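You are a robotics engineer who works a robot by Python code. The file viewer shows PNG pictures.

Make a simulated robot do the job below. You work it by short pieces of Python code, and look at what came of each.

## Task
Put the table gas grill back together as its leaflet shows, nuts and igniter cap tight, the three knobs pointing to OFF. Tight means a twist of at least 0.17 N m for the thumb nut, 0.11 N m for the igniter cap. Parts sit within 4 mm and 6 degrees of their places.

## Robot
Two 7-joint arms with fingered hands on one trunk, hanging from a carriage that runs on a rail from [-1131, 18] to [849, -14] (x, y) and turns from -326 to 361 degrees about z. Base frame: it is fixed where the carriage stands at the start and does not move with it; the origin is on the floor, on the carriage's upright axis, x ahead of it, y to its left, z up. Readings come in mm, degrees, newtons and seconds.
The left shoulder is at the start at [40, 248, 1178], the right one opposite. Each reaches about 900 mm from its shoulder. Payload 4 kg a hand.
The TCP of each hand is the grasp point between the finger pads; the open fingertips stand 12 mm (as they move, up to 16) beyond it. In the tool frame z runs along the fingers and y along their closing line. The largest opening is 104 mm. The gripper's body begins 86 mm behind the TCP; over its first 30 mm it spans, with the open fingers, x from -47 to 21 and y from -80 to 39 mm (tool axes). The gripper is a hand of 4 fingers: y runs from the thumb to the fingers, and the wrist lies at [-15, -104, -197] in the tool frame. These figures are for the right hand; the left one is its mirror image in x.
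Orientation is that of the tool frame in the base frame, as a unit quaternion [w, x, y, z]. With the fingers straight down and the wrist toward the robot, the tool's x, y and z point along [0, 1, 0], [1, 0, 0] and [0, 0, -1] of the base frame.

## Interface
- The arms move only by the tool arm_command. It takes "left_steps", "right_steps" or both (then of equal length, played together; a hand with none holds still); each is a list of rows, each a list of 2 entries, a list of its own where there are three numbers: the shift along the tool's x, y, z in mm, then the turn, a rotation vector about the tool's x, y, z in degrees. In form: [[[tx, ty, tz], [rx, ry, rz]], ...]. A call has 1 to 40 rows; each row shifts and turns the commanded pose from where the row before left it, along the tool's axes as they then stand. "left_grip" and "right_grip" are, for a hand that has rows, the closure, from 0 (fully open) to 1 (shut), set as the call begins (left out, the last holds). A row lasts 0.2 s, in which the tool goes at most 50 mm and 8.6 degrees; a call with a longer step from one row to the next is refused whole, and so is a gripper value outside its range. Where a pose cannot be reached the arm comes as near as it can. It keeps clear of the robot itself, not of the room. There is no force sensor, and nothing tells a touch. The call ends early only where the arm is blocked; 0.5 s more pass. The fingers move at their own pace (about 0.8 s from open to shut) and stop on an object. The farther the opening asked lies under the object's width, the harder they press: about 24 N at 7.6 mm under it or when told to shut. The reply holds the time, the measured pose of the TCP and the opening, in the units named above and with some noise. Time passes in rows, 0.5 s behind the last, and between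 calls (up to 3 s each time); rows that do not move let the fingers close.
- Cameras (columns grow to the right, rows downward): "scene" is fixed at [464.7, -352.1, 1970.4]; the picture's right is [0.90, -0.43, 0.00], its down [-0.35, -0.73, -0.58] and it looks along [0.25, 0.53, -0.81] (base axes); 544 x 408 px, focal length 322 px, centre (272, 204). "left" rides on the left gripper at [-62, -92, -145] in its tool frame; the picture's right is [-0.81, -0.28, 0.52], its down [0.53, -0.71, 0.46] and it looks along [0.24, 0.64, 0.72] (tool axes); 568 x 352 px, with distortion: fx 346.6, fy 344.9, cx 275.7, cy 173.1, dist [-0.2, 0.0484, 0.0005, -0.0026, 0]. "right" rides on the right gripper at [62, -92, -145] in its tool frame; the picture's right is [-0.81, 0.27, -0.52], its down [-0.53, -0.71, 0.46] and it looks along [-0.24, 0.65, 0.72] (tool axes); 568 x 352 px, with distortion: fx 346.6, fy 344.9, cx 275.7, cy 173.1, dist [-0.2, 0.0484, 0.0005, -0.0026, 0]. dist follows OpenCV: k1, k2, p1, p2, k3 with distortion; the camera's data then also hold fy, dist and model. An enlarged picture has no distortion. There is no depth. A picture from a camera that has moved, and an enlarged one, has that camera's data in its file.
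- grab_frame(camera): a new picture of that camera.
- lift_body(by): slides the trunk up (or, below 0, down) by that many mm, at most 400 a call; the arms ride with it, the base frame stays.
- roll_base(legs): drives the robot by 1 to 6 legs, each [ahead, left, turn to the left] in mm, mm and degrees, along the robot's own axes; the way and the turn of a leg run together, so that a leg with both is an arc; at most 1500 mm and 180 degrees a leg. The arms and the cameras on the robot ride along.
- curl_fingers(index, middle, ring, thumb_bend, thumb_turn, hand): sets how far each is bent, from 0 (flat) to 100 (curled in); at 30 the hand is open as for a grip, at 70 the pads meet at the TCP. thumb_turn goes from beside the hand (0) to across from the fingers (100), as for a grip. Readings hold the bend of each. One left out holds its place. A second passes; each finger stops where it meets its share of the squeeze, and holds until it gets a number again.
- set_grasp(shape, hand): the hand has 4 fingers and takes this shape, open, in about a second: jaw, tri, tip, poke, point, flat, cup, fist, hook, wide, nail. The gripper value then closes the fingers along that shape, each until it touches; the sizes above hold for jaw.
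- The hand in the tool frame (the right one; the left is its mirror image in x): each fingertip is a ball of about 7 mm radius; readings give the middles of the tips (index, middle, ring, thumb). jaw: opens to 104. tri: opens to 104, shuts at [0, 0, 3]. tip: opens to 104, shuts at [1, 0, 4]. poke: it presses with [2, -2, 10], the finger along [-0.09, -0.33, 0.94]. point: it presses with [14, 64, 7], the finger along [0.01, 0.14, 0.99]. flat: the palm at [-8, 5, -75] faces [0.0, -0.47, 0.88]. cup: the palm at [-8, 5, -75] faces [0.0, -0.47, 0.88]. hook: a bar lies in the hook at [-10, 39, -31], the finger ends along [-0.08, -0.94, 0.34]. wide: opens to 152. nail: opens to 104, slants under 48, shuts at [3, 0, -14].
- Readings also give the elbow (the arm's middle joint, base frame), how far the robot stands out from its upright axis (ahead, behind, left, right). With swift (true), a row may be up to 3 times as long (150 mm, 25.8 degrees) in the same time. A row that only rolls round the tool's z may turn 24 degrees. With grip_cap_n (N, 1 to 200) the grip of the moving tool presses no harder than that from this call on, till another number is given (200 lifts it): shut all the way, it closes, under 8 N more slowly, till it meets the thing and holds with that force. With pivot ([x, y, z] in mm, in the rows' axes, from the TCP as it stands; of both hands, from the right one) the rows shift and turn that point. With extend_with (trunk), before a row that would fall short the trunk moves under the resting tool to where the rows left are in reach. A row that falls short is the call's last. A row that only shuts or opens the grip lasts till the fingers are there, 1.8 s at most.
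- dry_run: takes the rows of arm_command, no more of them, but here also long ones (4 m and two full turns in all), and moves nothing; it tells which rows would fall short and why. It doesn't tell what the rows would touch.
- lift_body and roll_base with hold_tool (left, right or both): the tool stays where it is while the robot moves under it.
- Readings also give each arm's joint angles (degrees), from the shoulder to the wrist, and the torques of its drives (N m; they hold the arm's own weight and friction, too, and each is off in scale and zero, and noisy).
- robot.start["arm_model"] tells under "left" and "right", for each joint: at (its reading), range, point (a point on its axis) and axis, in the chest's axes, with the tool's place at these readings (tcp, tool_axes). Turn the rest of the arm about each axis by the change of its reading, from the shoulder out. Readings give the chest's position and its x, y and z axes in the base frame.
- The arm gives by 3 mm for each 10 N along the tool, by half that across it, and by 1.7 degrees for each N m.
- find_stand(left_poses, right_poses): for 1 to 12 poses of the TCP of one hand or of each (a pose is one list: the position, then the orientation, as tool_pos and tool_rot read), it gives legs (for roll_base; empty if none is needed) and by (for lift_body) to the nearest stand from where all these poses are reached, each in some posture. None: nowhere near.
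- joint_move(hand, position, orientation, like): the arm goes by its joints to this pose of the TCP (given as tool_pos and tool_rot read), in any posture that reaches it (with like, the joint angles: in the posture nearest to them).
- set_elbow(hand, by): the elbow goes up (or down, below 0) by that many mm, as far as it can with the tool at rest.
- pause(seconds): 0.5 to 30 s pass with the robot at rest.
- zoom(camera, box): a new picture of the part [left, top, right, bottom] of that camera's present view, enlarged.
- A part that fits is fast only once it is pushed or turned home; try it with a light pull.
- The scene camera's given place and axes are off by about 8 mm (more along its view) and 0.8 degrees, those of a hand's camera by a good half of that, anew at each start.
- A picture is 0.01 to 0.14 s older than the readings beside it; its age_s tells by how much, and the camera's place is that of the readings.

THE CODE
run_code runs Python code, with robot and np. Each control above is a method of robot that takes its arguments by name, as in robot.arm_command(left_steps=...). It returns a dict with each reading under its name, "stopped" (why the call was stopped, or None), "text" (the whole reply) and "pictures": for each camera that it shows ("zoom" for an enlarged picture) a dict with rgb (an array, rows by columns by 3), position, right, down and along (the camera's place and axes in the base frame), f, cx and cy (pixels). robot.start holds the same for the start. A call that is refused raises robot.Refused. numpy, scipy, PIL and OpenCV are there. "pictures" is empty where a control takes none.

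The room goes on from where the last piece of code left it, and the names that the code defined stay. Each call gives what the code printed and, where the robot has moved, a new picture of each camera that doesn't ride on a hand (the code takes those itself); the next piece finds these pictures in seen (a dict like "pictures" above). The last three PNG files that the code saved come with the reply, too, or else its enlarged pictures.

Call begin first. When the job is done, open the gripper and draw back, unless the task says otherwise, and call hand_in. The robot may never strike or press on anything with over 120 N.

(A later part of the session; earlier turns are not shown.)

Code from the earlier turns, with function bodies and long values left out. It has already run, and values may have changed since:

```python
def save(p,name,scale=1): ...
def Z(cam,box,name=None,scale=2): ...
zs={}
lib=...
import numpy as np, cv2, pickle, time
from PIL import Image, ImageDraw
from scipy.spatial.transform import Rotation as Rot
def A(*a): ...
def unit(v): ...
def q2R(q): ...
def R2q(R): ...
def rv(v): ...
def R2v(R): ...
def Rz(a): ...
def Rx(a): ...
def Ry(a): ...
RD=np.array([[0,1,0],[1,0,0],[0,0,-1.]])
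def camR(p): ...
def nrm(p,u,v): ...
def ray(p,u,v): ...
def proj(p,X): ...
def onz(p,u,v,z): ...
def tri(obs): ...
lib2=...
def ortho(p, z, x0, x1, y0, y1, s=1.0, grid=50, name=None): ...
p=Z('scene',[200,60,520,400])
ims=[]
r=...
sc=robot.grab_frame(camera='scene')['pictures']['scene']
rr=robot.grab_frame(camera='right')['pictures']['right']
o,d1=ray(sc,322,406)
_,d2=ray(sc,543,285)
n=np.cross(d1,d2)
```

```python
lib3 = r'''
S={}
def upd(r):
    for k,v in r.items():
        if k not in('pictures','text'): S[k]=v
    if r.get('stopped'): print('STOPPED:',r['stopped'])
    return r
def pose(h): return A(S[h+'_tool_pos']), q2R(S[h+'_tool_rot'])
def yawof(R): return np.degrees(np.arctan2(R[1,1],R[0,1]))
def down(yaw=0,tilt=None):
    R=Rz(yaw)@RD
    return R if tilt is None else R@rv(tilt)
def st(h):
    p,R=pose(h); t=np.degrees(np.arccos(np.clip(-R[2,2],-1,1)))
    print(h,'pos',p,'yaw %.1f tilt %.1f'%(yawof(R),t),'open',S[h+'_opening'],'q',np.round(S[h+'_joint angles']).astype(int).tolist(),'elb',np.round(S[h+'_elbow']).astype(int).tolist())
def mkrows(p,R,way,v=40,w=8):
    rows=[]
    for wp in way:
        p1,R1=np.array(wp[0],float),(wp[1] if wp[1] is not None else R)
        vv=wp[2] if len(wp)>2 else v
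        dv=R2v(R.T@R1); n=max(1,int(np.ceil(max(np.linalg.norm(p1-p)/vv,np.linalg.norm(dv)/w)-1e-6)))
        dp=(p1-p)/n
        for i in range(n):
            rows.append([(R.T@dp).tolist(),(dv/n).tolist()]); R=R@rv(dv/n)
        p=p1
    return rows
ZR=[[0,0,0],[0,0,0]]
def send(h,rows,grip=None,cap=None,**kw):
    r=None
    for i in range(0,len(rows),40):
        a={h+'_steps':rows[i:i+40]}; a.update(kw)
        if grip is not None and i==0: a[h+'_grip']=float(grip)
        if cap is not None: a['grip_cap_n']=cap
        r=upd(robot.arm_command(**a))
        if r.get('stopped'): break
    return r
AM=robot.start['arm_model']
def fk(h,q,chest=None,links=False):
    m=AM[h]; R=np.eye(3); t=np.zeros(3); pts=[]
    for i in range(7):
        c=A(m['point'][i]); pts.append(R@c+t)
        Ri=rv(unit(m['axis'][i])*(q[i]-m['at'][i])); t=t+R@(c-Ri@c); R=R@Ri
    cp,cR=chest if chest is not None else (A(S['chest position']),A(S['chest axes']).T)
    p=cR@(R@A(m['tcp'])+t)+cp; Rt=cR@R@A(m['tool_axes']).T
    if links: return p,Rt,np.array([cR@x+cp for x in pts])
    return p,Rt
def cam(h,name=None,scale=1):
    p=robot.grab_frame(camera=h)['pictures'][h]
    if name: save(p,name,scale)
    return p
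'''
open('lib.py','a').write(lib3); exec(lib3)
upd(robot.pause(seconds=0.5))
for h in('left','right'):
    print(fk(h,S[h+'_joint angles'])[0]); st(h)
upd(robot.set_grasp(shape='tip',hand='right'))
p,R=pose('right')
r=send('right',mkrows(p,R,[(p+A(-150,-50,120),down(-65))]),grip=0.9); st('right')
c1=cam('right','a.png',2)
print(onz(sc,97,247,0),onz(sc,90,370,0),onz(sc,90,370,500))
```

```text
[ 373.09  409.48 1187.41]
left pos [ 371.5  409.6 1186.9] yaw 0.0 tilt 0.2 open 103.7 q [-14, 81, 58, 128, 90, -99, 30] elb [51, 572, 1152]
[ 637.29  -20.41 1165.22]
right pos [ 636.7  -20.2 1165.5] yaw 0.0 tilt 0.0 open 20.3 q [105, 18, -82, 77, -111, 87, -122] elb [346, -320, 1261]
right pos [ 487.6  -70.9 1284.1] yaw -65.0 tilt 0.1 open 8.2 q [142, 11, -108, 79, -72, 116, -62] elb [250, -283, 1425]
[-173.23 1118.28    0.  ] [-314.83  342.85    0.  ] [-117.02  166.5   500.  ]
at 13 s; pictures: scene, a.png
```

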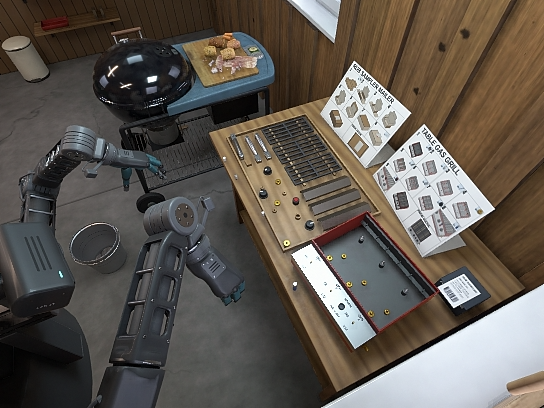

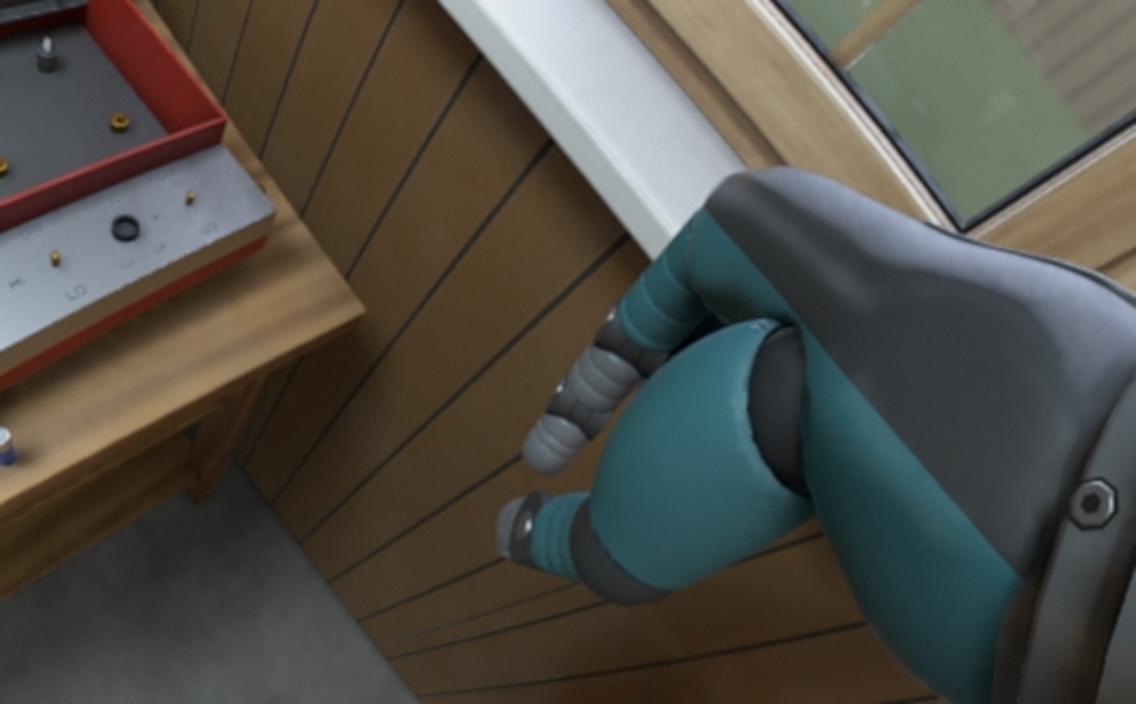

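```python
print('wall foot',onz(c1,120,232,0),onz(c1,210,350,0))
print('sill',onz(c1,222,2,1140),onz(c1,322,128,1140))
q0=A(S['right_joint angles'])
path=[q0,A(110,5,-70,100,-50,80,-50),A(70,3,-35,115,-25,45,-30),A(25,3,-15,120,-10,15,-15),A(-20,3,-8,115,0,0,0),A(-25,3,-5,70,0,0,0),A(-20,4,0,25,0,0,0)]
for a,b in zip(path[:-1],path[1:]):
    for t in (0.5,1):
        q=a+(b-a)*t; p,R,L=fk('right',q,links=True)
        print(q.round(),'tcp',p.round(),'elb',L[3].round(),'wr',L[5].round(),'cam',(p+R@A(62,-92,-145)).round())
```

```text
wall foot [ 779.18 -418.94    0.  ] [ 168.68 -412.62    0.  ]
sill [ 792.96 -377.3  1140.  ] [ 539.87 -364.98 1140.  ]
[126.   8. -89.  89. -61.  98. -56.] tcp [ 376.  103. 1199.] elb [ 306. -263. 1369.] wr [ 369.   80. 1421.] cam [ 409.  150. 1372.]
[110.   5. -70. 100. -50.  80. -50.] tcp [ 203.  191. 1242.] elb [ 344. -248. 1299.] wr [ 301.   84. 1412.] cam [ 304.  176. 1393.]
[ 90.   4. -52. 108. -38.  62. -40.] tcp [ 137.  170. 1378.] elb [ 367. -247. 1197.] wr [ 310.   31. 1406.] cam [ 308.  124. 1422.]
[ 70.   3. -35. 115. -25.  45. -30.] tcp [ 199.   65. 1507.] elb [ 356. -248. 1090.] wr [ 345.  -52. 1384.] cam [ 357.   34. 1420.]
[ 48.   3. -25. 118. -18.  30. -22.] tcp [ 376.  -14. 1484.] elb [ 300. -253.  979.] wr [ 406. -108. 1283.] cam [ 441.  -26. 1314.]
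[ 25.   3. -15. 120. -10.  15. -15.] tcp [ 531. -105. 1345.] elb [ 206. -258.  896.] wr [ 425. -167. 1158.] cam [ 474.  -89. 1172.]
[  2.   3. -12. 118.  -5.   8.  -8.] tcp [ 592. -133. 1102.] elb [  86. -259.  855.] wr [ 400. -188. 1000.] cam [ 446. -106.  995.]
[-20.   3.  -8. 115.   0.   0.   0.] tcp [ 526. -161.  845.] elb [ -40. -261.  863.] wr [ 309. -209.  862.] cam [ 347. -125.  844.]
[-22.   3.  -6.  92.   0.   0.   0.] tcp [ 454. -184.  607.] elb [ -54. -262.  867.] wr [ 263. -223.  717.] cam [ 292. -142.  679.]
[-25.   3.  -5.  70.   0.   0.   0.] tcp [ 286. -217.  419.] elb [ -67. -263.  871.] wr [ 158. -243.  600.] cam [ 170. -165.  549.]
[-22.   4.  -2.  48.   0.   0.   0.] tcp [ 127. -262.  320.] elb [ -54. -267.  867.] wr [  67. -273.  535.] cam [  63. -198.  479.]
[-20.   4.   0.  25.   0.   0.   0.] tcp [ -56. -294.  288.] elb [ -40. -271.  863.] wr [ -39. -294.  511.] cam [ -58. -221.  455.]
at 13 s; pictures: none, as the robot has not moved
```

```python
upd(robot.roll_base(legs=[[80,0,0]])); print(S['robot x, y, heading'],S['chest position'])
def jgo(h,q):
    p,R=fk(h,q)
    r=upd(robot.joint_move(hand=h,position=p.tolist(),orientation=R2q(R),like=[float(x) for x in q])); st(h); return r
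path=[A(120,5,-80,70,-55,85,-55),A(100,3,-55,75,-40,60,-45),A(75,2,-35,90,-25,40,-30),A(50,2,-25,105,-15,25,-20),A(25,2,-18,115,-10,15,-15),A(0,1,-15,120,-5,10,-5),A(-20,1,-15,115,0,10,0),A(-25,1,-15,90,0,10,0),A(-25,1,-15,70,0,10,0)]
for q in path:
    p,R,L=fk('right',q,links=True)
    print(q.round(),'tcp',p.round(),'elb',L[3].round(),'wr',L[5].round())
for q in path[:5]:
    r=jgo('right',q)
    if r['stopped'] or S['right_elbow'][1]<-300: break
```

```text
[82.9, -1.9, -0.0] [79.5, -1.3, 1177.5]
[120.   5. -80.  70. -55.  85. -55.] tcp [ 507.  187. 1302.] elb [ 399. -248. 1345.] wr [ 524.   53. 1481.]
[100.   3. -55.  75. -40.  60. -45.] tcp [ 445.  228. 1463.] elb [ 437. -241. 1251.] wr [ 536.   24. 1462.]
[ 75.   2. -35.  90. -25.  40. -30.] tcp [ 490.  107. 1541.] elb [ 440. -243. 1118.] wr [ 551.  -43. 1386.]
[ 50.   2. -25. 105. -15.  25. -20.] tcp [ 573.    2. 1465.] elb [ 386. -248.  990.] wr [ 546.  -99. 1267.]
[ 25.   2. -18. 115. -10.  15. -15.] tcp [ 638.  -73. 1310.] elb [ 283. -251.  896.] wr [ 519. -145. 1135.]
[  0.   1. -15. 120.  -5.  10.  -5.] tcp [ 641.  -98. 1112.] elb [ 149. -247.  853.] wr [ 458. -162. 1001.]
[-20.   1. -15. 115.   0.  10.   0.] tcp [590. -91. 890.] elb [  36. -247.  862.] wr [ 378. -159.  865.]
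[-25.   1. -15.  90.   0.  10.   0.] tcp [496. -85. 610.] elb [   9. -247.  871.] wr [ 303. -157.  698.]
[-25.   1. -15.  70.   0.  10.   0.] tcp [375. -99. 452.] elb [   9. -247.  871.] wr [ 225. -167.  604.]
right pos [ 508.   186.3 1303.1] yaw -30.1 tilt 61.0 open 10.4 q [120, 5, -79, 70, -56, 86, -55] elb [404, -245, 1342]
right pos [ 446.6  228.5 1461.5] yaw 104.0 tilt 117.5 open 10.4 q [123, 11, -88, 75, 6, 54, -71] elb [392, -282, 1355]
Traceback (most recent call last):
  File "code10", line 11, in <module>
    r=jgo('right',q)
  File "code10", line 5, in jgo
    r=upd(robot.joint_move(hand=h,position=p.tolist(),orientation=R2q(R),like=[float(x) for x in q])); st(h); return r
          ~~~~~~~~~~~~~~~~^^^^^^^^^^^^^^^^^^^^^^^^^^^^^^^^^^^^^^^^^^^^^^^^^^^^^^^^^^^^^^^^^^^^^^^^^^
Refused: it found no way there; nothing moved
at 18 s; pictures: scene
```

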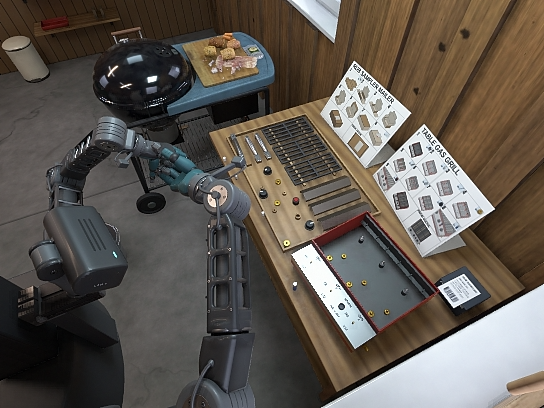

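```python
for i in range(4):
    r=upd(robot.set_elbow(hand='right',by=-60)); st('right')
    if r['stopped'] or S['right_elbow'][1]<-305: break
```

```text
right pos [ 447.3  228.2 1462.3] yaw 104.0 tilt 117.3 open 10.4 q [109, 8, -68, 75, -22, 56, -55] elb [425, -261, 1291]
right pos [ 447.1  228.2 1462.1] yaw 104.0 tilt 117.3 open 10.4 q [97, 1, -50, 75, -47, 63, -42] elb [439, -229, 1235]
right pos [ 447.3  227.7 1462.2] yaw 104.0 tilt 117.3 open 10.4 q [85, -13, -30, 75, -72, 76, -34] elb [436, -163, 1184]
right pos [ 447.2  227.9 1462.2] yaw 104.1 tilt 117.3 open 10.4 q [82, -21, -19, 75, -84, 85, -32] elb [421, -120, 1165]
at 23 s; pictures: scene
```

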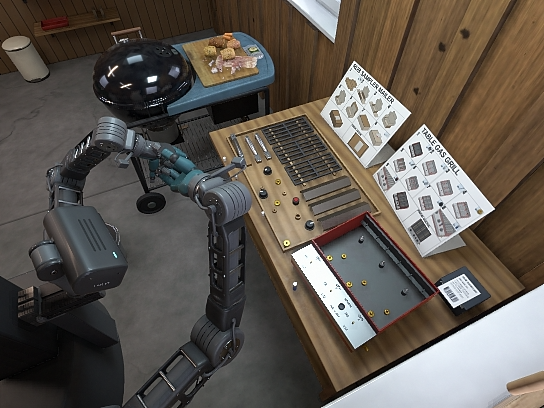

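```python
def follow(h,q1,n=4,chk=None):
    q0=A(S[h+'_joint angles'])
    way=[fk(h,q0+(q1-q0)*(i+1)/n) for i in range(n)]
    p,R=pose(h)
    r=send(h,mkrows(p,R,way)); st(h)
    return r
path=[A(70,-14,-20,85,-60,60,-28),A(58,-9,-20,97,-40,40,-22),A(44,-5,-18,107,-25,25,-18),A(25,-2,-16,115,-12,15,-12),A(10,0,-15,118,-8,12,-8),A(-5,1,-15,118,-5,10,-5)]
for q in path:
    r=follow('right',q)
    if r['stopped'] or S['right_elbow'][1]<-300: break
```

```text
right pos [ 484.2  135.1 1521.9] yaw 125.0 tilt 152.6 open 10.4 q [74, -6, -29, 85, -47, 53, -33] elb [436, -204, 1115]
right pos [ 523.7   40.7 1522.7] yaw 137.9 tilt 166.0 open 10.4 q [61, -2, -26, 97, -25, 36, -32] elb [418, -226, 1047]
right pos [ 585.9  -35.7 1456.7] yaw 143.8 tilt 146.0 open 10.4 q [45, -1, -21, 107, -13, 24, -28] elb [372, -236, 966]
right pos [ 638.8  -82.2 1323. ] yaw 149.4 tilt 120.1 open 10.4 q [25, 0, -17, 115, -4, 14, -19] elb [288, -239, 901]
right pos [ 652.8  -97.5 1196.5] yaw 140.2 tilt 104.0 open 10.4 q [10, 2, -16, 118, 0, 12, -15] elb [212, -250, 862]
STOPPED: stopped in row 3 (right hand): the arm was blocked; the commanded pose is now the measured one
right pos [ 656.6  -96.5 1157. ] yaw 134.3 tilt 99.5 open 10.4 q [6, 2, -16, 118, 0, 12, -14] elb [188, -250, 856]
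at 31 s; pictures: scene
```

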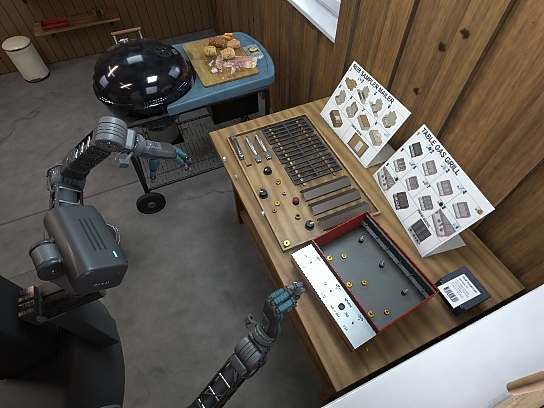

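```python
print(r['text'])
Z('scene',[0,230,240,408],'a.png')
upd(robot.set_grasp(shape='tip',hand='left'))
p,R=pose('left')
tgt=down(-70)
rows=mkrows(p,R,[(p+A(60,-60,0),tgt)])
print(robot.dry_run(left_steps=rows)['text'])
```

```text
time: 31.5
left_tool_pos: [453.2, 407.8, 1187.6]
left_tool_rot: [0.0, 0.707, 0.707, 0.001]
left_opening: 103.9
left_shape: jaw
left_bend: [30.0, 30.0, 30.0, 30.0, 97.0]
left_fingertips: [[-6.1, 57.7, 3.2], [10.7, 59.1, 4.2], [29.0, 60.1, -0.1], [0.2, -59.3, 2.9]]
left_joint angles: [-13.7, 80.9, 58.4, 127.7, 89.9, -99.4, 30.3]
left_joint torques: [4.84, 12.59, 6.49, -3.01, -0.24, 0.43, 0.25]
left_elbow: [130.1, 575.9, 1148.8]
right_tool_pos: [656.6, -96.5, 1157.0]
right_tool_rot: [0.562, 0.368, 0.531, 0.517]
right_opening: 10.4
right_shape: tip
right_bend: [65.0, 93.0, 95.0, 66.0, 100.0]
right_fingertips: [[1.0, 11.6, 3.8], [-9.4, -3.7, -46.8], [-25.2, -6.1, -54.6], [0.6, -13.4, 3.1]]
right_joint angles: [6.5, 1.5, -15.8, 117.6, 0.4, 11.9, -13.9]
right_joint torques: [9.09, -1.88, 2.28, 7.09, 0.09, 0.54, 0.13]
right_elbow: [188.4, -250.0, 856.3]
right joints allow a turn about the tool's z of: [10.0, -280.0]
trunk travel left (down, up): [-300.0, 463.0]
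robot x, y, heading: [83.3, -1.9, -0.0]
stands out: [592.0, 94.0, 644.0, 310.0]
chest position: [82.3, -0.7, 1178.0]
chest axes: [[1.0, 0.0, 0.0012], [0.0, 1.0, 0.0], [-0.0012, 0.0, 1.0]]
stopped in row 3 (right hand): the arm was blocked; the commanded pose is now the measured one
every row is in reach
left fingertips at the last pose, as now bent (base frame): [[531.0, 294.0, 1185.0], [519.0, 355.0, 1231.0], [532.0, 365.0, 1239.0], [491.0, 405.0, 1185.0]]
at 33 s; pictures: scene, a.png
```

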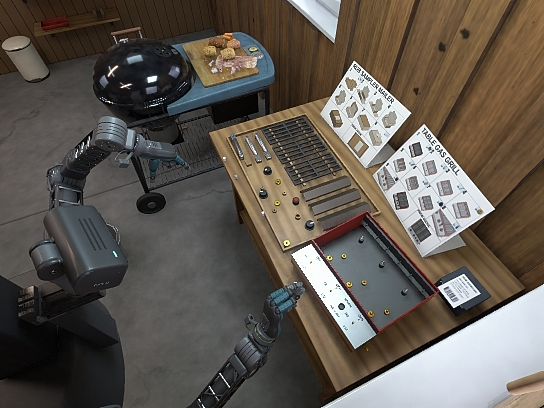

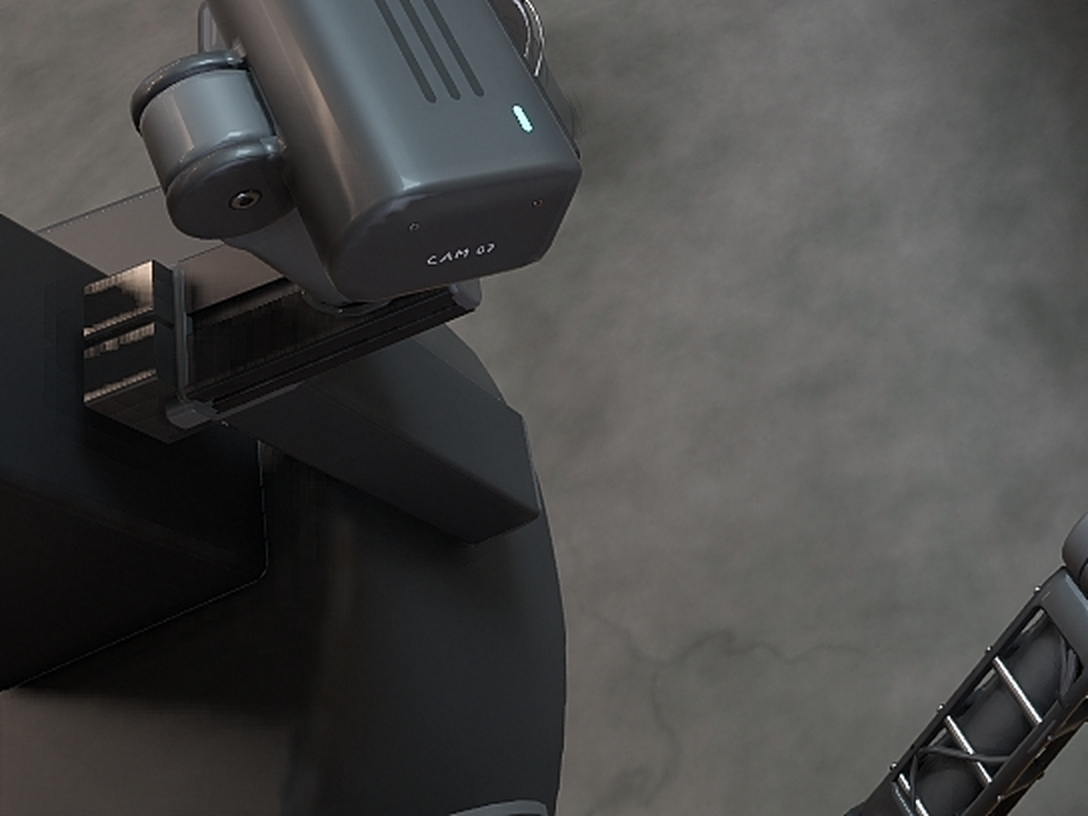

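```python
r=send('left',rows,grip=0.9); st('left')
c=cam('left'); print(c['along'], proj(c,[188,-250,856]))
p,R=pose('left')
rows=mkrows(p,R,[(p+A(0,0,0),down(-110))])
d=robot.dry_run(left_steps=rows)['text']; print(d)
if 'every row' in d: send('left',rows); st('left')
c=cam('left','a.png',2); print(c['along'], proj(c,[188,-250,856]))
```

```text
left pos [ 511.1  347.9 1186.9] yaw -70.1 tilt 0.1 open 8.9 q [-22, 103, 46, 103, 134, -82, -43] elb [176, 558, 1259]
[ 0.45 -0.52 -0.73] [499.46 -27.  ]
every row is in reach
left fingertips at the last pose, as now bent (base frame): [[506.0, 338.0, 1183.0], [521.0, 349.0, 1234.0], [537.0, 347.0, 1242.0], [516.0, 361.0, 1184.0]]
left pos [ 511.1  347.7 1187.2] yaw -109.9 tilt 0.1 open 8.9 q [-35, 116, 51, 90, 149, -100, -82] elb [230, 529, 1298]
[ 0.01 -0.69 -0.73] [301.19  33.39]
at 39 s; pictures: scene, a.png
```

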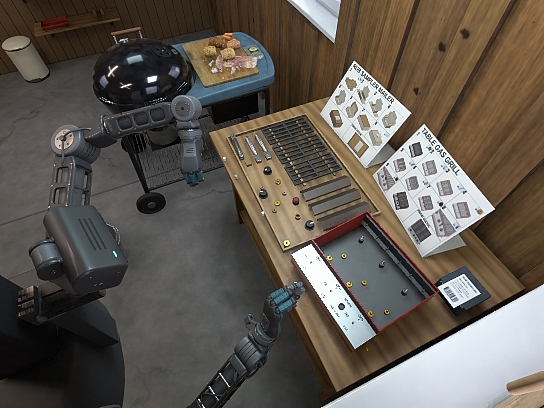

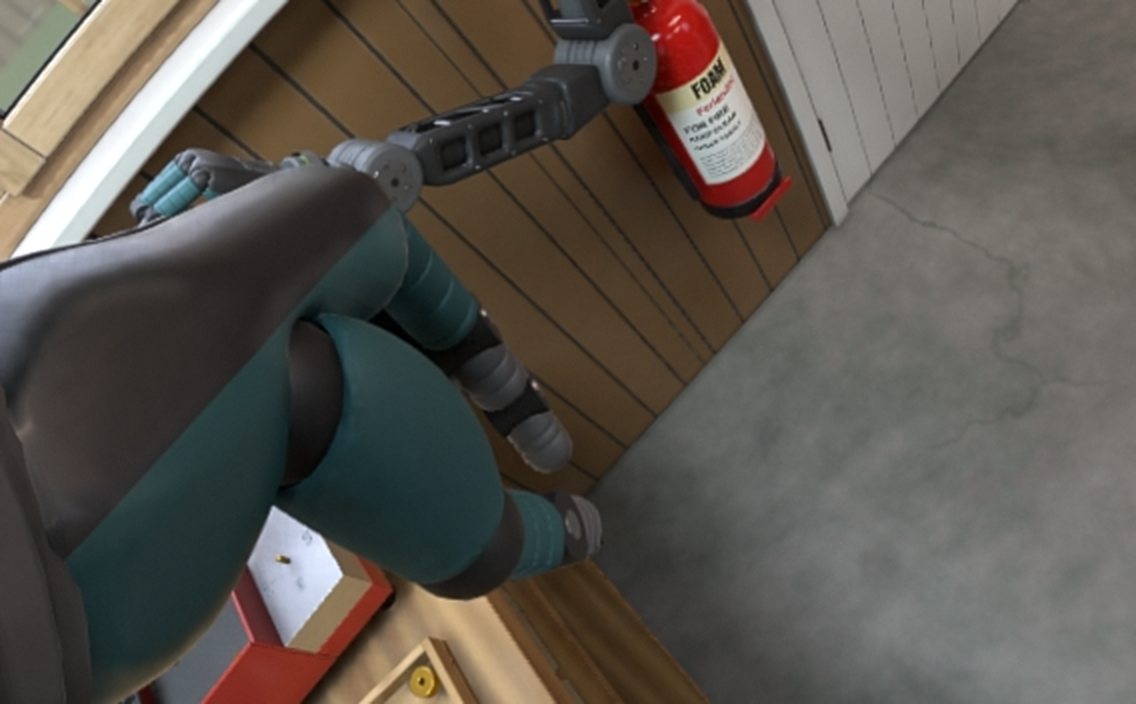

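```python
e0=Z('left',[270,0,430,120],'a.png',1)
ce=c
upd(robot.roll_base(legs=[[0,0,25]])); print(S['robot x, y, heading']); st('right'); st('left')
c=cam('left','b.png',2)
```

```text
[79.7, -0.6, 24.4]
right pos [ 642.   150.  1155.7] yaw 158.2 tilt 99.5 open 10.4 q [6, 2, -16, 118, 0, 12, -14] elb [281, -183, 858]
left pos [ 327.2  494.1 1187.6] yaw -85.5 tilt 0.0 open 8.9 q [-35, 116, 51, 90, 149, -100, -83] elb [-5, 543, 1301]
at 41 s; pictures: scene, a.png, b.png
```

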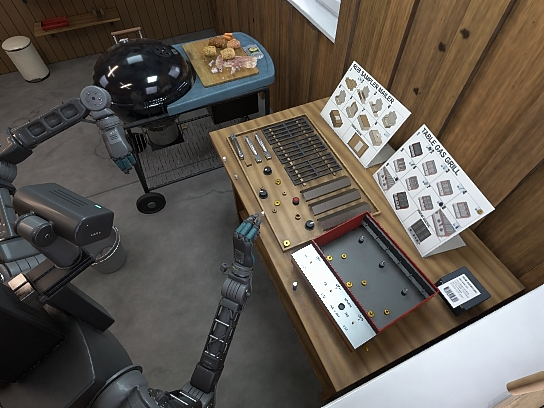

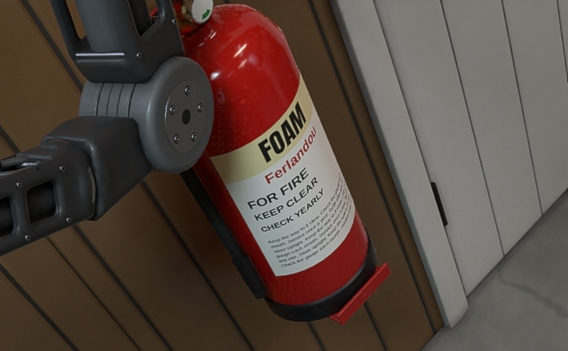

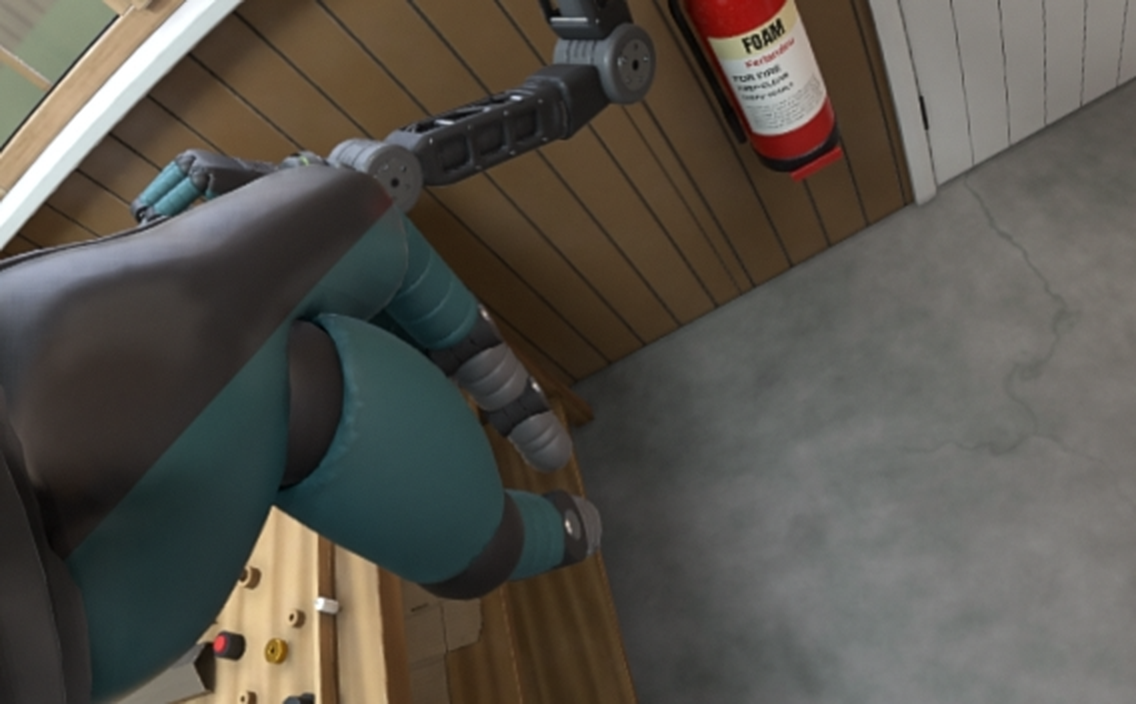

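```python
print('FOAM',tri([(ce,355,40),(c,382,17.5)]),'foot',tri([(ce,386,99),(c,408,82)]))
def base_to(x=None,hd=None,**kw):
    bx,by,h=S['robot x, y, heading']
    legs=[]
    if x is not None:
        dx=x-bx; dy=-0.01616*dx; a=np.radians(h)
        legs.append([dx*np.cos(a)+dy*np.sin(a),-dx*np.sin(a)+dy*np.cos(a),0])
    if hd is not None: legs.append([0,0,hd-h])
    r=upd(robot.roll_base(legs=legs,**kw)); print('base',S['robot x, y, heading'],S['chest position']); return r
base_to(hd=55); base_to(x=180); st('right'); st('left')
path=[A(-5,1,-15,118,0,10,-5),A(-15,1,-15,112,0,10,0),A(-20,1,-15,95,0,10,0),A(-20,1,-15,75,0,10,0),A(-20,1,-15,55,0,10,0),A(-20,2,-15,38,0,10,0)]
for q in path:
    p,R,L=fk('right',q,links=True); print(q.round(),'tcp',p.round(),'elb',L[3].round(),'wr',L[5].round())
```

```text
FOAM (array([  72.44, -229.73,  731.38]), [2.56, 2.56]) foot (array([  74.01, -214.34,  472.54]), [0.57, 0.57])
base [82.2, -0.8, 54.6] [80.7, -1.5, 1179.0]
base [176.6, -3.7, 54.3] [177.1, -2.4, 1177.5]
right pos [ 585.5  411.7 1156.2] yaw -171.6 tilt 99.4 open 10.4 q [6, 2, -16, 118, 0, 12, -14] elb [436, -58, 860]
left pos [ 140.   549.5 1187. ] yaw -55.3 tilt 0.0 open 8.9 q [-35, 116, 51, 90, 149, -100, -83] elb [-172, 426, 1299]
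[ -5.   1. -15. 118.   0.  10.  -5.] tcp [ 579.  400. 1049.] elb [ 401. -111.  851.] wr [519. 204. 960.]
[-15.   1. -15. 112.   0.  10.   0.] tcp [559. 384. 902.] elb [ 369. -157.  856.] wr [493. 173. 870.]
[-20.   1. -15.  95.   0.  10.   0.] tcp [523. 343. 692.] elb [ 353. -180.  862.] wr [463. 134. 744.]
[-20.   1. -15.  75.   0.  10.   0.] tcp [478. 262. 515.] elb [ 353. -180.  862.] wr [434.  80. 638.]
[-20.   1. -15.  55.   0.  10.   0.] tcp [416. 128. 380.] elb [ 353. -180.  862.] wr [396.  -5. 559.]
[-20.   2. -15.  38.   0.  10.   0.] tcp [367. -23. 309.] elb [ 357. -183.  862.] wr [ 367. -101.  519.]
at 44 s; pictures: scene
```

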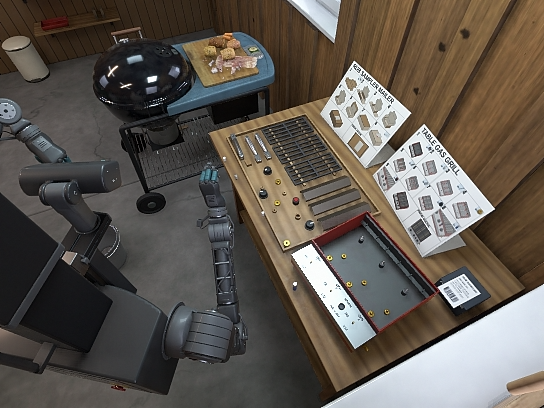

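```python
for q in path:
    r=follow('right',q)
    e=S['right_elbow']
    if r['stopped'] or e[1]<-260 or e[0]>560: break
```

```text
right pos [ 581.1  398.5 1051.4] yaw 112.6 tilt 86.2 open 10.4 q [-5, 2, -15, 118, 5, 10, -9] elb [405, -113, 851]
right pos [555.6 384.8 900.4] yaw 61.4 tilt 70.2 open 10.4 q [-15, 2, -16, 112, 7, 10, -7] elb [374, -158, 856]
right pos [520.1 343.8 693.1] yaw 64.5 tilt 48.8 open 10.4 q [-20, 2, -16, 95, 7, 10, -6] elb [362, -182, 862]
right pos [477.7 260.7 517.6] yaw 66.7 tilt 28.3 open 10.4 q [-20, 2, -16, 76, 7, 9, -6] elb [357, -184, 864]
right pos [417.  129.1 383.1] yaw 68.7 tilt 9.5 open 10.4 q [-20, 2, -17, 55, 7, 10, -6] elb [354, -179, 862]
right pos [367.3 -23.2 310.2] yaw 69.9 tilt 9.4 open 10.4 q [-20, 3, -18, 38, 7, 10, -4] elb [362, -184, 864]
at 55 s; pictures: scene
```

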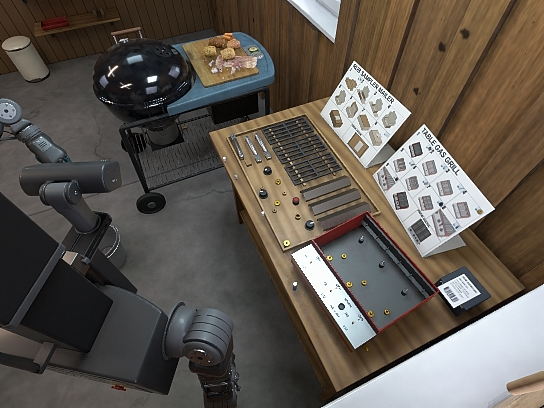

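```python
base_to(x=340); base_to(hd=15); base_to(x=450); base_to(hd=-5)
st('right'); st('left'); print(S['stands out'])
c=cam('left','a.png',2)
```

```text
base [335.1, -3.3, 54.7] [338.7, -4.0, 1177.5]
base [338.9, -3.0, 14.4] [338.9, -4.0, 1177.5]
base [448.3, -9.0, 14.5] [448.0, -7.1, 1178.6]
base [447.5, -11.1, -5.4] [448.3, -7.0, 1178.6]
right pos [ 526.4 -181.1  310. ] yaw 10.2 tilt 9.5 open 10.4 q [-20, 3, -18, 38, 7, 10, -4] elb [386, -262, 862]
left pos [ 906.9  302.8 1187.2] yaw -115.0 tilt 0.1 open 8.9 q [-35, 116, 51, 90, 149, -100, -83] elb [645, 507, 1296]
[536.0, 114.0, 604.0, 321.0]
at 63 s; pictures: scene, a.png
```

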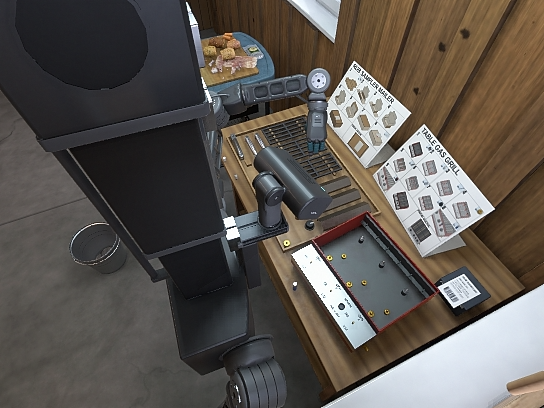

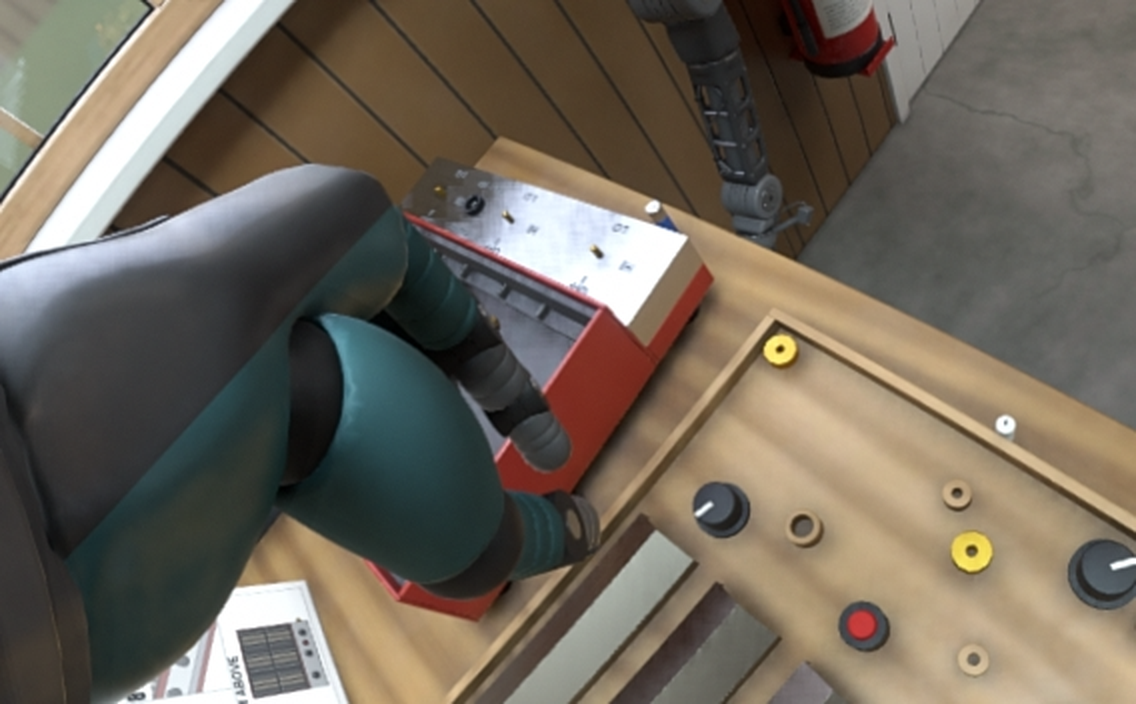

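```python
lib4 = r'''
from scipy.ndimage import map_coordinates, gaussian_filter
H='left'
CP=A(-62,-92,-145); 
_M=np.array([[-0.81,-0.28,0.52],[0.53,-0.71,0.46],[0.24,0.64,0.72]]).T
_U,_,_V=np.linalg.svd(_M); CR=_U@_V
CAL={'left':np.zeros(6),'scene':np.zeros(6),'right':np.zeros(6)}
def cal(p,name):
    q=dict(p); d=CAL[name]; R=camR(p); q['raw']=(A(p['position']),R); q['cam']=name
    q['position']=A(p['position'])+R@d[:3]; R2=R@rv(d[3:])
    q['right'],q['down'],q['along']=R2[:,0],R2[:,1],R2[:,2]
    return q
def cam(h,name=None,scale=1):
    p=cal(robot.grab_frame(camera=h)['pictures'][h],h)
    if name: save(p,name,scale)
    return p
def Z(c,box,name=None,scale=2):
    p=cal(robot.zoom(camera=c,box=[int(round(b)) for b in box])['pictures']['zoom'],c)
    if name: save(p,name,scale)
    return p
def ZX(full,X,k=6,name=None,scale=2):
    Hh,W=full['rgb'].shape[:2]; u,v=proj(full,X); w,h=W/k,Hh/k
    l=min(max(u-w/2,0),W-w); t=min(max(v-h/2,0),Hh-h)
    return Z(full['cam'],[l,t,l+w,t+h],name,scale)
def lookpos(T,R,d,u=380,v=200):
    dirc=unit([(u-275.7)/346.6,(v-173.1)/344.9,1])
    return A(T)-R@(CP+d*(CR@dirc))
def go(p1,R1=None,v=40,w=8,fix=True,grip=None,cap=None,via=(),check=True,quiet=False,h='left'):
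    p,R=pose(h); R1=R if R1 is None else R1
    rows=mkrows(p,R,list(via)+[(A(p1),R1)],v,w)
    if check and len(rows)<=40:
        d=robot.dry_run(**{h+'_steps':rows})['text']
        if not d.startswith('every row'): raise RuntimeError('dry run: '+d)
    r=send(h,rows,grip,cap)
    if r.get('stopped'): st(h); raise RuntimeError('stopped')
    for i in range(int(fix)):
        p,R=pose(h)
        if np.linalg.norm(p-p1)>0.25 or np.linalg.norm(R2v(R.T@R1))>0.2:
            r=send(h,mkrows(p,R,[(A(p1),R1)]))
    if not quiet: st(h)
    return r
def projN(p,X):
    c=(np.asarray(X,float)-p['position'])@camR(p); x=c[...,0]/c[...,2]; y=c[...,1]/c[...,2]
    if 'dist' in p and p['dist'] is not None:
        k1,k2,p1,p2,k3=p['dist']; r2=x*x+y*y; q=1+k1*r2+k2*r2*r2
        x,y=x*q+2*p1*x*y+p2*(r2+2*x*x), y*q+p1*(r2+2*y*y)+2*p2*x*y
    return np.stack([p['f']*x+p['cx'],p.get('fy',p['f'])*y+p['cy']],-1)
def patch(p,C,half=20,s=10,Rp=np.eye(3)):
    n=int(half*s); g=(np.arange(2*n+1)-n)/s
    a,b=np.meshgrid(-g,-g,indexing='ij')
    P=A(C)+a[...,None]*Rp[:,0]+b[...,None]*Rp[:,1]
    uv=projN(p,P).astype('f4')
    return cv2.remap(p['rgb'],uv[...,0],uv[...,1],cv2.INTER_CUBIC)
def tile(ims,cols,name=None):
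    ims=[np.asarray(i) for i in ims]
    h=max(i.shape[0] for i in ims); w=max(i.shape[1] for i in ims); rows=(len(ims)+cols-1)//cols
    out=np.zeros((rows*(h+3),cols*(w+3),3),'u1')
    for k,i in enumerate(ims): out[(k//cols)*(h+3):(k//cols)*(h+3)+i.shape[0],(k%cols)*(w+3):(k%cols)*(w+3)+i.shape[1]]=i
    if name: Image.fromarray(out).save(name)
    return out
'''
open('lib.py','a').write(lib4); exec(lib4)
ds=[];Rs=[]
for i in range(4):
    upd(robot.pause(seconds=0.5)); c=cam('left'); p,R=pose('left')
    print(p,S['left_tool_rot'],R.T@(c['position']-p), c['position'], (R.T@camR(c)).T.round(4).ravel().tolist())
F={'nutA':A(893,492,848),'nutB':A(838,385,848),'nutC':A(785,190,848),'sp1':A(812,485,848),'sp2':A(886,410,848),'sp3':A(806,346,848),'ring':A(880,275,850)}
ims=[]
for k in ['nutB','nutC','sp2','sp3','ring']:
    z=ZX(c,F[k]); ims.append(patch(z,F[k],25,7))
tile(ims,3,'a.png'); print({k:v for k,v in z.items() if k!='rgb'})
```

```text
[ 907.   302.6 1187.2] [0.0, 0.976, -0.216, -0.001] [ -62.86  -91.26 -143.32] [ 888.8  411.8 1330.6] [-0.8095, -0.277, 0.5176, 0.5342, -0.7133, 0.4537, 0.2435, 0.6438, 0.7254]
[ 907.   302.6 1187.2] [0.0, 0.976, -0.216, -0.001] [ -62.86  -91.26 -143.32] [ 888.8  411.8 1330.6] [-0.8095, -0.2769, 0.5177, 0.5342, -0.7132, 0.4538, 0.2435, 0.6439, 0.7253]
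[ 907.   302.6 1187.2] [0.0, 0.976, -0.216, -0.001] [ -62.82  -91.17 -143.32] [ 888.8  411.7 1330.6] [-0.8095, -0.277, 0.5176, 0.5342, -0.7132, 0.4538, 0.2435, 0.6439, 0.7254]
[ 907.   302.6 1187.2] [0.0, 0.976, -0.216, -0.001] [ -62.82  -91.17 -143.32] [ 888.8  411.7 1330.6] [-0.8095, -0.277, 0.5176, 0.5342, -0.7133, 0.4537, 0.2435, 0.6438, 0.7254]
{'position': array([ 888.8,  411.7, 1330.6]), 'right': array([-0.62,  0.59, -0.52]), 'down': array([ 0.78,  0.42, -0.46]), 'along': array([-0.05, -0.69, -0.73]), 'f': 1716.0, 'cx': -400.2, 'cy': -433.1, 'age_s': 0.023, 'raw': (array([ 888.8,  411.7, 1330.6]), array([[-0.62,  0.78, -0.05],
       [ 0.59,  0.42, -0.69],
       [-0.52, -0.46, -0.73]])), 'cam': 'left'}
at 65 s; pictures: scene, a.png
```

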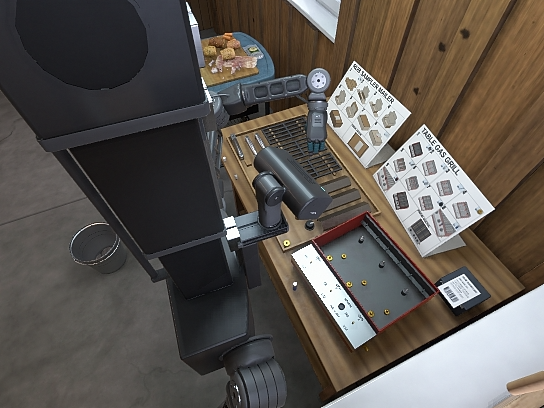

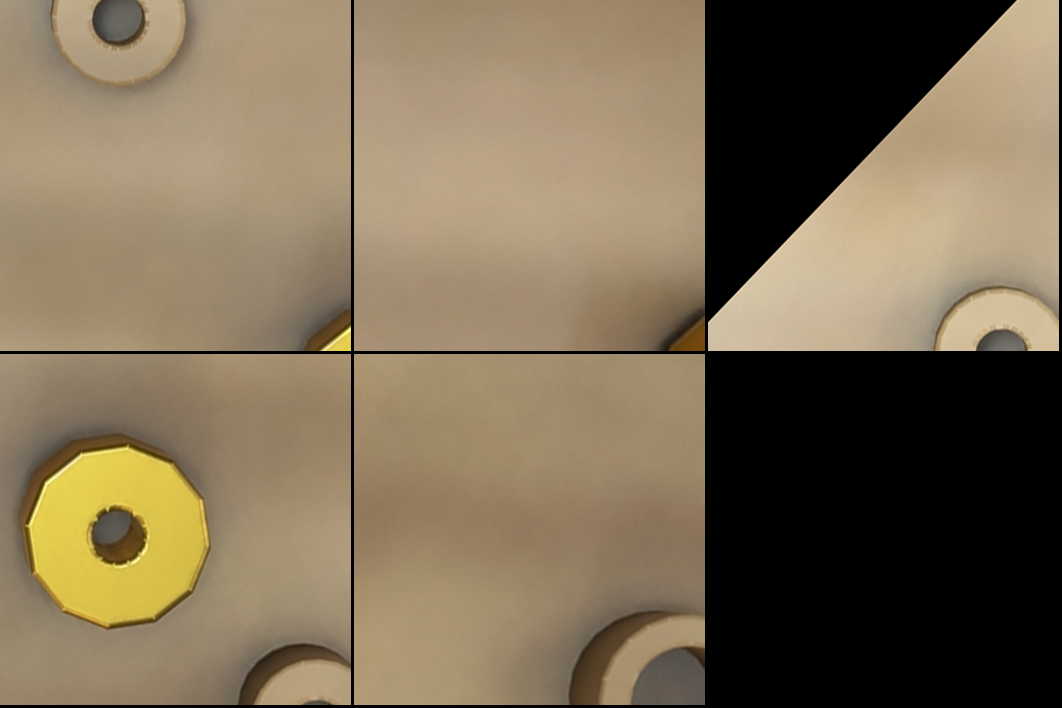

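```python
F={}
for k,a,b in [('nutB',(452,367),(971,551)),('sp2',(537,247),(973,660)),('sp3',(418,456),(957,493)),('ring',(699,522),(803,528)),('cap',(677,328),(862,623))]:
    X,e=tri([(zs['t2'],a[0]/2,a[1]/2),(c,b[0]/2,b[1]/2)]); F[k]=X; print(k,X,e)
zt=np.mean([F[k][2] for k in('nutB','sp2','sp3')])
off=F['nutB']-onz(zs['t2'],226,183.5,zt)
F['nutA']=onz(zs['t2'],231,55.5,zt)+off; F['sp1']=onz(zs['t2'],136,90,zt)+off; F['nutC']=onz(c,390,174.5,zt)
print(F)
```

```text
nutB [817.53 355.11 886.61] [6.04, 6.04]
sp2 [868.47 390.97 884.2 ] [6.14, 6.14]
sp3 [791.56 328.43 883.33] [6.15, 6.15]
ring [864.32 261.62 884.12] [6.61, 6.61]
cap [890.53 329.59 896.5 ] [7.01, 7.01]
{'nutB': array([817.53, 355.11, 886.61]), 'sp2': array([868.47, 390.97, 884.2 ]), 'sp3': array([791.56, 328.43, 883.33]), 'ring': array([864.32, 261.62, 884.12]), 'cap': array([890.53, 329.59, 896.5 ]), 'nutA': array([871.38, 457.68, 886.61]), 'sp1': array([795.29, 457.94, 886.61]), 'nutC': array([761.21, 172.54, 884.71])}
at 65 s; pictures: none, as the robot has not moved
```

```python
views=[]
def infree(c,X):
    u,v=proj(c,X)
    if not(15<u<553 and 12<v<340): return False
    if v<75: return True
    return u>320 or (u>215 and v<75+(u-215)*1.0)
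def snap(keys,FF=None,k=5):
    FF=FF or F
    c=cam('left'); d={'full':c,'tool':pose('left'),'q':A(S['left_joint angles']),'z':{}}
    for kk in keys:
        if infree(c,FF[kk]): d['z'][kk]=ZX(c,FF[kk],k)
    views.append(d); return d
keys=['nutA','nutB','nutC','sp1','sp2','sp3','ring','cap']
snap(keys)
T=A(835,350,880)
plan=[(-100,(0,0,0),350,440,230),(-60,(0,0,0),350,440,220),(-20,(0,0,0),350,440,220),(20,(0,0,0),350,440,220)]
for yaw,tl,d,u,v in plan:
    R=down(yaw,tl); p=lookpos(T,R,d,u,v); print(p)
    try: go(p,R)
    except RuntimeError as e: print(e); continue
    print(list(snap(keys)['z']))
tile([v['full']['rgb'] for v in views[1:]],2,'a.png');
```

```text
[ 918.66  368.18 1061.68]
left pos [ 921.1  368.2 1062.4] yaw -100.2 tilt 0.3 open 8.9 q [-38, 102, 42, 94, 136, -88, -82] elb [610, 542, 1234]
['nutB', 'nutC', 'sp2', 'sp3', 'ring', 'cap']
[ 888.21  426.15 1058.66]
left pos [ 887.5  426.2 1059. ] yaw -60.2 tilt 0.4 open 8.9 q [-30, 76, 52, 107, 110, -88, -44] elb [527, 556, 1120]
['nutA', 'nutB', 'nutC', 'sp1', 'sp2', 'sp3', 'ring', 'cap']
[ 826.81  442.54 1058.66]
left pos [ 829.7  442.3 1057.1] yaw -20.4 tilt 0.2 open 8.9 q [-35, 56, 68, 129, 87, -90, -6] elb [448, 526, 1045]
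['nutA', 'nutB', 'sp1', 'sp2', 'sp3', 'ring', 'cap']
[ 769.25  415.62 1058.66]
dry run: left hand would fall short: row 5, 6 (row 5: joint 4 at its end (1 is at the shoulder); short by 12.0 mm and 6.0 degrees; the last pose is in reach with the trunk moved by -100.0 mm; with extend_with the robot looks for a place from which the rows are in reach)
left fingertips at the last pose, as now bent (base frame): [[778.0, 420.0, 1055.0], [760.0, 424.0, 1106.0], [752.0, 438.0, 1114.0], [755.0, 413.0, 1056.0]]
at 72 s; pictures: scene, a.png
```

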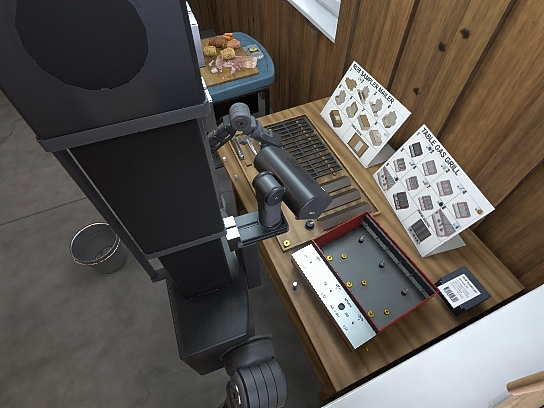

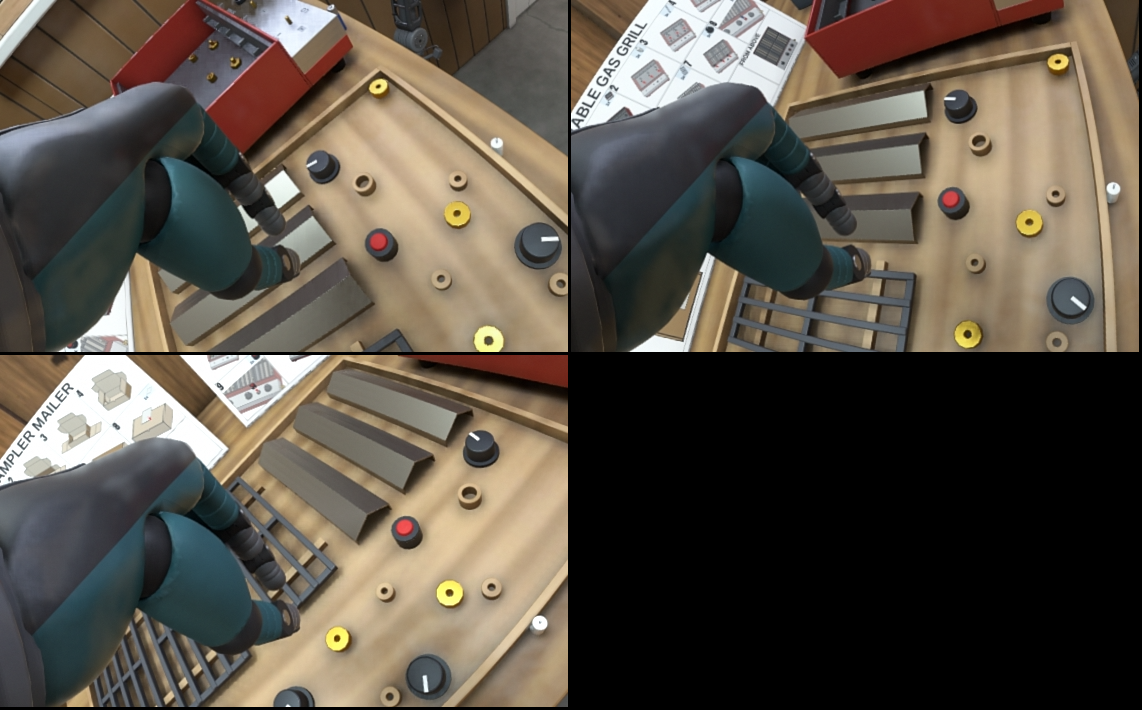

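```python
def rd(n=4,dt=0.5):
    for i in range(n):
        upd(robot.pause(seconds=dt)); c=cam('left'); p,R=pose('left')
        print(S['time'],p,'%.2f'%yawof(R),'cam',R.T@(c['raw'][0]-p),'fk',fk('left',S['left_joint angles'])[0]-p,S['chest position'],S['robot x, y, heading'])
rd(3)
p,R=pose('left'); print('aim',p+A(40,0,20))
send('left',mkrows(p,R,[(p+A(40,0,20),R)])); print(S['time'],pose('left')[0]); rd(4)
p,R=pose('left'); print('aim',p+A(1,0,0))
send('left',mkrows(p,R,[(p+A(1,0,0),R)])); print(S['time'],pose('left')[0]); rd(2)
p,R=pose('left'); print('aim',p+A(0,1,0))
send('left',mkrows(p,R,[(p+A(0,1,0),R)])); print(S['time'],pose('left')[0]); rd(2)
p,R=pose('left'); print('aim',p+A(0,0,-1))
send('left',mkrows(p,R,[(p+A(0,0,-1),R)])); print(S['time'],pose('left')[0]); rd(2)
```

```text
72.3 [ 829.9  442.2 1057.2] -20.36 cam [ -63.78  -93.45 -143.09] fk [-3.21  1.52  0.45] [447.2, -6.2, 1179.0] [447.5, -11.1, -5.4]
72.8 [ 829.9  442.2 1057.2] -20.20 cam [ -63.61  -93.59 -143.09] fk [-3.21  1.52  0.45] [447.2, -6.2, 1179.0] [447.5, -11.1, -5.4]
73.3 [ 829.9  442.2 1057.2] -20.20 cam [ -63.61  -93.59 -143.09] fk [-3.21  1.52  0.45] [447.2, -6.2, 1179.0] [447.5, -11.1, -5.4]
aim [ 869.9  442.2 1077.2]
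74.2 [ 867.2  443.  1075.6]
74.7 [ 867.7  443.  1075.8] -20.36 cam [ -60.88  -91.57 -144.87] fk [-0.69  1.48  0.9 ] [447.1, -6.3, 1179.0] [447.5, -11.1, -5.4]
75.2 [ 867.6  443.1 1075.8] -20.36 cam [ -60.97  -91.54 -144.87] fk [-0.49  1.48  0.9 ] [447.2, -6.2, 1179.0] [447.5, -11.1, -5.4]
75.7 [ 867.6  443.1 1075.8] -20.20 cam [ -60.69  -92.14 -144.48] fk [-0.49  1.48  0.9 ] [447.2, -6.2, 1179.0] [447.5, -11.1, -5.4]
76.2 [ 867.6  443.1 1075.8] -20.20 cam [ -60.79  -92.11 -144.58] fk [-0.49  1.48  0.9 ] [447.2, -6.2, 1179.0] [447.5, -11.1, -5.4]
aim [ 868.6  443.1 1075.8]
76.7 [ 869.4  444.  1077.2]
77.2 [ 869.5  444.  1077.3] -20.36 cam [ -63.    -91.93 -142.79] fk [-1.57  0.09 -1.04] [447.2, -6.2, 1179.0] [447.5, -11.1, -5.4]
77.7 [ 869.4  444.  1077.3] -20.36 cam [ -62.96  -91.83 -142.69] fk [-1.43  0.34 -0.4 ] [447.2, -6.2, 1179.0] [447.5, -11.1, -5.4]
aim [ 869.4  445.  1077.3]
78.2 [ 868.   444.9 1076.7]
78.7 [ 868.   444.9 1076.8] -20.27 cam [ -63.39  -90.51 -143.29] fk [-0.6   0.84 -0.25] [447.2, -6.2, 1179.0] [447.5, -11.1, -5.4]
79.2 [ 868.   444.9 1076.8] -20.36 cam [ -64.    -90.21 -143.16] fk [-0.63  0.59 -0.88] [447.2, -6.2, 1179.0] [447.5, -11.1, -5.4]
aim [ 868.   444.9 1075.8]
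79.5 [ 868.   444.9 1076.8]
80.0 [ 868.   444.9 1076.8] -20.36 cam [ -64.    -90.21 -143.16] fk [-0.63  0.59 -0.88] [447.2, -6.2, 1179.0] [447.5, -11.1, -5.4]
80.5 [ 868.   444.9 1076.8] -20.36 cam [ -64.    -90.21 -143.16] fk [-0.63  0.59 -0.88] [447.2, -6.2, 1179.0] [447.5, -11.1, -5.4]
at 81 s; pictures: scene
```

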